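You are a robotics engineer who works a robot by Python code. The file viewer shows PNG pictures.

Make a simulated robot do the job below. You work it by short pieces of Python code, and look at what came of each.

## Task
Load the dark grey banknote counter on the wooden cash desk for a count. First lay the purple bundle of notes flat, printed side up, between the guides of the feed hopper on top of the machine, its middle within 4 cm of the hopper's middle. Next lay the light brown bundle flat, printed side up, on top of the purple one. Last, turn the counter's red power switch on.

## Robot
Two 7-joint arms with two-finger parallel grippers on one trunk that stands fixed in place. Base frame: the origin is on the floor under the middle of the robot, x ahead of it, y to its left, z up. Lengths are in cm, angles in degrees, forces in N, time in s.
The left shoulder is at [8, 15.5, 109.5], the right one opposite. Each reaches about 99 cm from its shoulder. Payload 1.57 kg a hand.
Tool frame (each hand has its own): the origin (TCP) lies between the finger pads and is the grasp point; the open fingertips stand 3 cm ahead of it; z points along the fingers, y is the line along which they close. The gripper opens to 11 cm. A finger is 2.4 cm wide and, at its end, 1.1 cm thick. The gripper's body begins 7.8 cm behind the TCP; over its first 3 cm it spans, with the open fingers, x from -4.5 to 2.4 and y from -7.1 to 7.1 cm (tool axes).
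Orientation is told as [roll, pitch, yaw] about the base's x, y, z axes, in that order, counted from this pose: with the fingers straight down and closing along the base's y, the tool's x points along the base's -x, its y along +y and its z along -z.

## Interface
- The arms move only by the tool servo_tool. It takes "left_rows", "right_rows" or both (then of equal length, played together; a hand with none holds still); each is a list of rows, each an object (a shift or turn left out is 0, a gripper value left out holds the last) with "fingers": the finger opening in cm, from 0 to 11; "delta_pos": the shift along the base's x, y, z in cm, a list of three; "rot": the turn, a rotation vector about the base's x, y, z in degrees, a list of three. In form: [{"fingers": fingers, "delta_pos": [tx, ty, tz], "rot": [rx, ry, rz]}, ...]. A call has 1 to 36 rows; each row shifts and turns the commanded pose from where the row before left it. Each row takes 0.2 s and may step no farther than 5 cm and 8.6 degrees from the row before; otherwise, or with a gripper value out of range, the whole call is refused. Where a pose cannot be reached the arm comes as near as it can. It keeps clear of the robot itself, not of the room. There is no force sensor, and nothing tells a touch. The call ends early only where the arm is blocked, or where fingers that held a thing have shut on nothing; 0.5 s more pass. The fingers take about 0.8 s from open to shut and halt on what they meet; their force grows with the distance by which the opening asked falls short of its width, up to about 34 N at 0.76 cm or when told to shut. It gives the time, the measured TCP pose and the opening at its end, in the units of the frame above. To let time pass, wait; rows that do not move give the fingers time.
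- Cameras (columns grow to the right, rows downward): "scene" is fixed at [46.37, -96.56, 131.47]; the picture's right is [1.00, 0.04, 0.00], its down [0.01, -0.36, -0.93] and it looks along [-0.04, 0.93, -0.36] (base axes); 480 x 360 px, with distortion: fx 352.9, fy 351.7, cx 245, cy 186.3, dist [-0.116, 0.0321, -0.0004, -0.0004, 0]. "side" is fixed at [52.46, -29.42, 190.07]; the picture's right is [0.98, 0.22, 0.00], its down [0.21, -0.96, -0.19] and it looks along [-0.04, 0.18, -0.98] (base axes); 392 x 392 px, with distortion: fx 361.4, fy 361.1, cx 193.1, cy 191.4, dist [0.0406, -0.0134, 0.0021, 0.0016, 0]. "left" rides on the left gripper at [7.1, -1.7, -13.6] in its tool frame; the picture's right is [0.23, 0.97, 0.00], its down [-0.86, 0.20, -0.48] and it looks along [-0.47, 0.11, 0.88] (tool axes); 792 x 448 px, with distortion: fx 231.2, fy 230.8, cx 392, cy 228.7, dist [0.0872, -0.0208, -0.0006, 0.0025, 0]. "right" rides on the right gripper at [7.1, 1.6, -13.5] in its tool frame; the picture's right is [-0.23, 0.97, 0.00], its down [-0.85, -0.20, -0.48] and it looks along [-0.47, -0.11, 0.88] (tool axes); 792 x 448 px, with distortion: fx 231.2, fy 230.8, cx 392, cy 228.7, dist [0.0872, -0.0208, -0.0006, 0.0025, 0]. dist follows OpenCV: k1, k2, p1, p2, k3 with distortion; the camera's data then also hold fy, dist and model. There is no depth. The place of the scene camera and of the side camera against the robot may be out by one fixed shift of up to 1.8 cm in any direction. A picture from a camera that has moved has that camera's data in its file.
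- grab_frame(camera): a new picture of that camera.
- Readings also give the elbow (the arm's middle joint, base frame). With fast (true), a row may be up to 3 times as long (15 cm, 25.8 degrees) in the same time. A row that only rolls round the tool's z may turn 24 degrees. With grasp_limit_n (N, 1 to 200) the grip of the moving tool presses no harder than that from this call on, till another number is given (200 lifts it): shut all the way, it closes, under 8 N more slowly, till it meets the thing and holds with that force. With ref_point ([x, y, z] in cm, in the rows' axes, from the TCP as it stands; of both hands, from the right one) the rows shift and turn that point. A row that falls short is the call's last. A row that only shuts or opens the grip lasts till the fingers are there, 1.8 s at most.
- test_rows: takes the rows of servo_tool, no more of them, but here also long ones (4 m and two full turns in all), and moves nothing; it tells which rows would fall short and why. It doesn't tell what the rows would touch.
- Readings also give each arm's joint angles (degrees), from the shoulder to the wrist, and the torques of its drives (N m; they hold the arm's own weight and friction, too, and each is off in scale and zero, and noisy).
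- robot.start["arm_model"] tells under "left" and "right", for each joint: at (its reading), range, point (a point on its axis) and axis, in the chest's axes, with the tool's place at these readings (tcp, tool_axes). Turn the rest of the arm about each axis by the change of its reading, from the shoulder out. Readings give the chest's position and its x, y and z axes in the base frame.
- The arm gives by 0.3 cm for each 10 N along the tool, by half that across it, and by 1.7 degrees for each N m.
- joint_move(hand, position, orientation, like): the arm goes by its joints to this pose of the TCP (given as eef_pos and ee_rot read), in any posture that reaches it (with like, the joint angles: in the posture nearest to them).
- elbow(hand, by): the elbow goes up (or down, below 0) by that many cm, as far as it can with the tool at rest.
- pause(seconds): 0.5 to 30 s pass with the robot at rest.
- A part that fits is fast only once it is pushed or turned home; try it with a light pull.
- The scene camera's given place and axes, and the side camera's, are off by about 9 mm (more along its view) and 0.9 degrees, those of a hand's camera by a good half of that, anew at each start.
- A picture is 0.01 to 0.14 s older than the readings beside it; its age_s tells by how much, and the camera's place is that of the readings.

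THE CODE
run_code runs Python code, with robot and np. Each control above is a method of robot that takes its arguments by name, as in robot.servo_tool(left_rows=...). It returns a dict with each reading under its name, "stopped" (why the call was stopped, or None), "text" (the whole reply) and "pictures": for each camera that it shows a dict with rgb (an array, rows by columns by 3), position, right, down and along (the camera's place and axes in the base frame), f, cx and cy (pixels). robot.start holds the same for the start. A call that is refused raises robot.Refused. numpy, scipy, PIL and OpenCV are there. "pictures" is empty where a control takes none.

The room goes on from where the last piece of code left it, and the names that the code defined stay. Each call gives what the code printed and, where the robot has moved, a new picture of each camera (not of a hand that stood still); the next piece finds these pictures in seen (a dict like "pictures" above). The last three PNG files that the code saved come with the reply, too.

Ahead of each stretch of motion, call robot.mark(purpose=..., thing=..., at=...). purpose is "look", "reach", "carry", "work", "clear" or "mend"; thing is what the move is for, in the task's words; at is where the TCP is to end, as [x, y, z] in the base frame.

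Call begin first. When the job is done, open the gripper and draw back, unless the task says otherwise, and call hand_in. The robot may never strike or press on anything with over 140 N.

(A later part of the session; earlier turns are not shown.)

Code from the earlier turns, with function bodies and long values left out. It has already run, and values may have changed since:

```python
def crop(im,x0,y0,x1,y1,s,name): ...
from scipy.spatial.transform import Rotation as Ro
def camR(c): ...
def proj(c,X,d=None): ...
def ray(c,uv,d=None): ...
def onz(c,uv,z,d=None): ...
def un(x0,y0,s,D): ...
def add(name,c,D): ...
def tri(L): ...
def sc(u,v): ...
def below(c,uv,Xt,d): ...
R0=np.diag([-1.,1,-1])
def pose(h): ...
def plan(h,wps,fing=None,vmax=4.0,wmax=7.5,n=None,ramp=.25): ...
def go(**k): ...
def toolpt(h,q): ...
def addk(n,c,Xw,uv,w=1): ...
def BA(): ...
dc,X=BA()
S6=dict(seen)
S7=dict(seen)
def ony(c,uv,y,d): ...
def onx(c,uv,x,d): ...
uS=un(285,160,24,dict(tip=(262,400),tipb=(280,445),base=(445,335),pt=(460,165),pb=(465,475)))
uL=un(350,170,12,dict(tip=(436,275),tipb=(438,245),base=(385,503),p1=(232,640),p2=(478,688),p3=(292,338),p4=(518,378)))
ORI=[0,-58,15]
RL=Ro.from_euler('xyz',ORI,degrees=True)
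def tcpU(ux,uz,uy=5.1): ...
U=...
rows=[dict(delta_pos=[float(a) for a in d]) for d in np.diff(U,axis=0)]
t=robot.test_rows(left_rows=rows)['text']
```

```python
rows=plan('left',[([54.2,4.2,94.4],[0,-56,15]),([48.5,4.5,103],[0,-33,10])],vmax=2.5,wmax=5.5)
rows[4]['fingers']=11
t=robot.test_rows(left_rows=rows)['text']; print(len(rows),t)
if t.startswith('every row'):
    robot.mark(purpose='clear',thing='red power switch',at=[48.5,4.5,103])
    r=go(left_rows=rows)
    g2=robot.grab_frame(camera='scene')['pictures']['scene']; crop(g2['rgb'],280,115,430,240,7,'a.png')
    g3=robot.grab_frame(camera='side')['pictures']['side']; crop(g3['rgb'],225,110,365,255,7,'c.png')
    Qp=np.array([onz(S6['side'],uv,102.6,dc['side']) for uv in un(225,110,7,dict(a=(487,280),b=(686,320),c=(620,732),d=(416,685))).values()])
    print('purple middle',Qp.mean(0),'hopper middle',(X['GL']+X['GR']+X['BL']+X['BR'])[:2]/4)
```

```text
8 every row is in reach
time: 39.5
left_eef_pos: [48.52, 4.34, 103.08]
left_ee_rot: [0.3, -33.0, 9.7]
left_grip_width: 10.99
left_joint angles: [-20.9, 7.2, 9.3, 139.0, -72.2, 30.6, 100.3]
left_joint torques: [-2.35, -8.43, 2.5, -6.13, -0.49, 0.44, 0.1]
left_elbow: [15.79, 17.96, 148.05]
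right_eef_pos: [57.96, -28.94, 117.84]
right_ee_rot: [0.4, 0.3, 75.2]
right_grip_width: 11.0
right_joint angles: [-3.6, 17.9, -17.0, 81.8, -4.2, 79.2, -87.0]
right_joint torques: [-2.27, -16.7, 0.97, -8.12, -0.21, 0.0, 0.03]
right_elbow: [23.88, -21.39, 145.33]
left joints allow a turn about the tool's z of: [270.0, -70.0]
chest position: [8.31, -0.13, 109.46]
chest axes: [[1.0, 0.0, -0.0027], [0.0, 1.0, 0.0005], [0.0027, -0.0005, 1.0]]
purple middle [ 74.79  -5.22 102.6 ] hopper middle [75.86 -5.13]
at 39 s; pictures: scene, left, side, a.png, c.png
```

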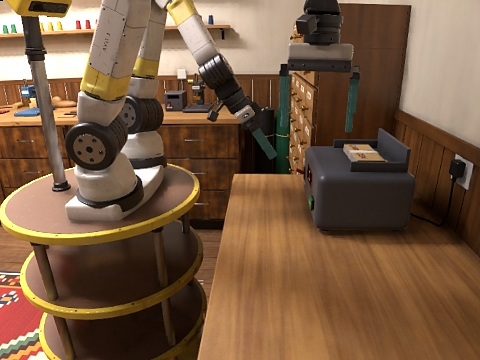

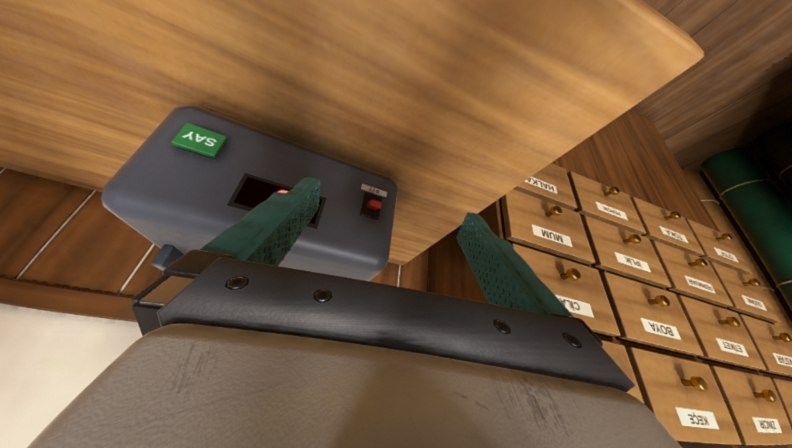

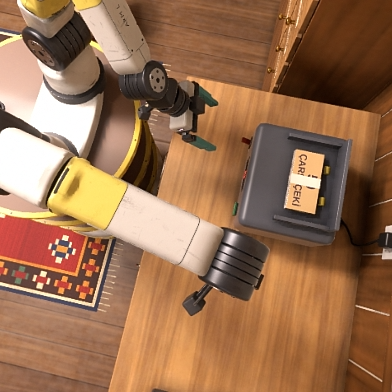

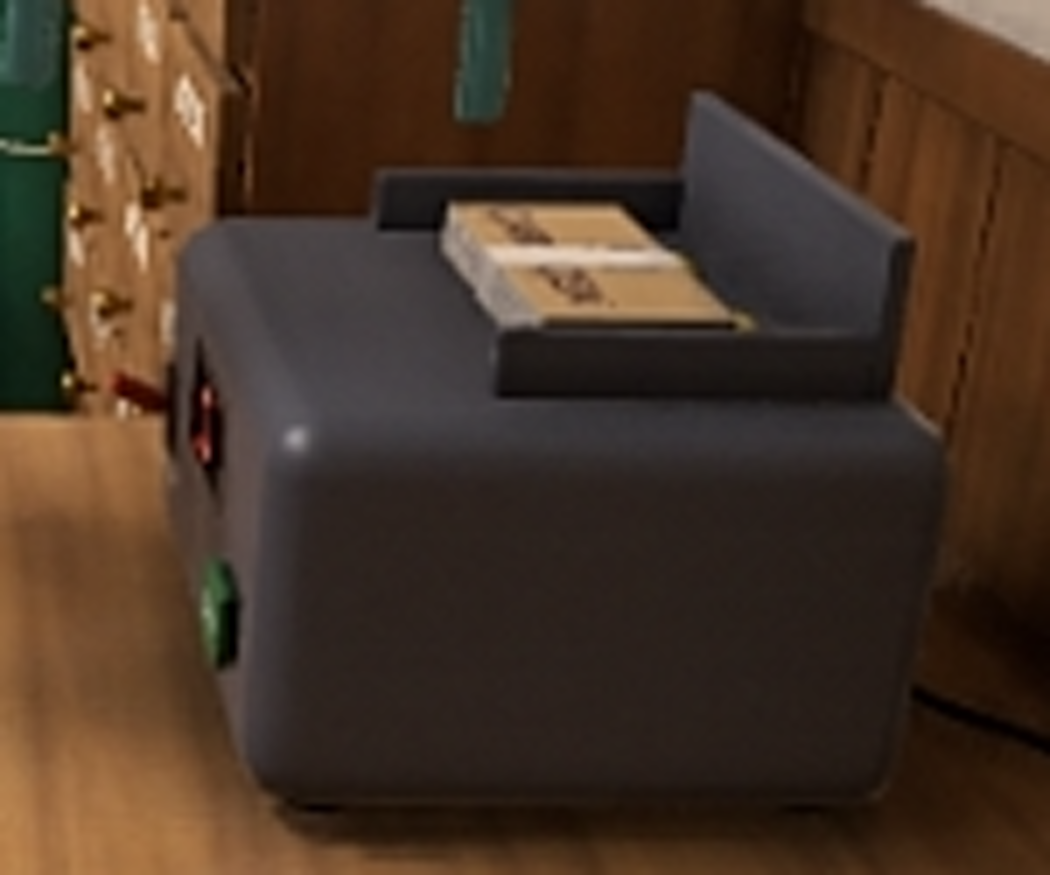

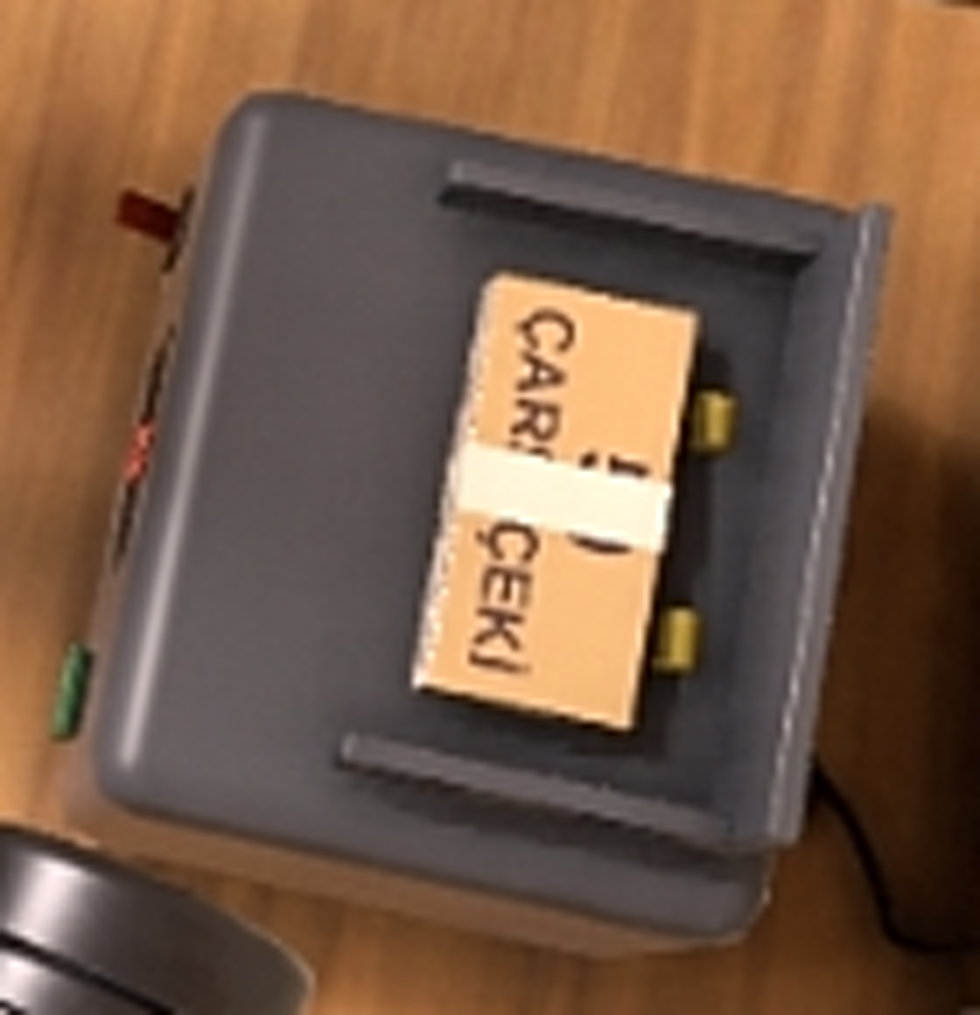

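Request:
hand_in()

```text
Handed in.
```

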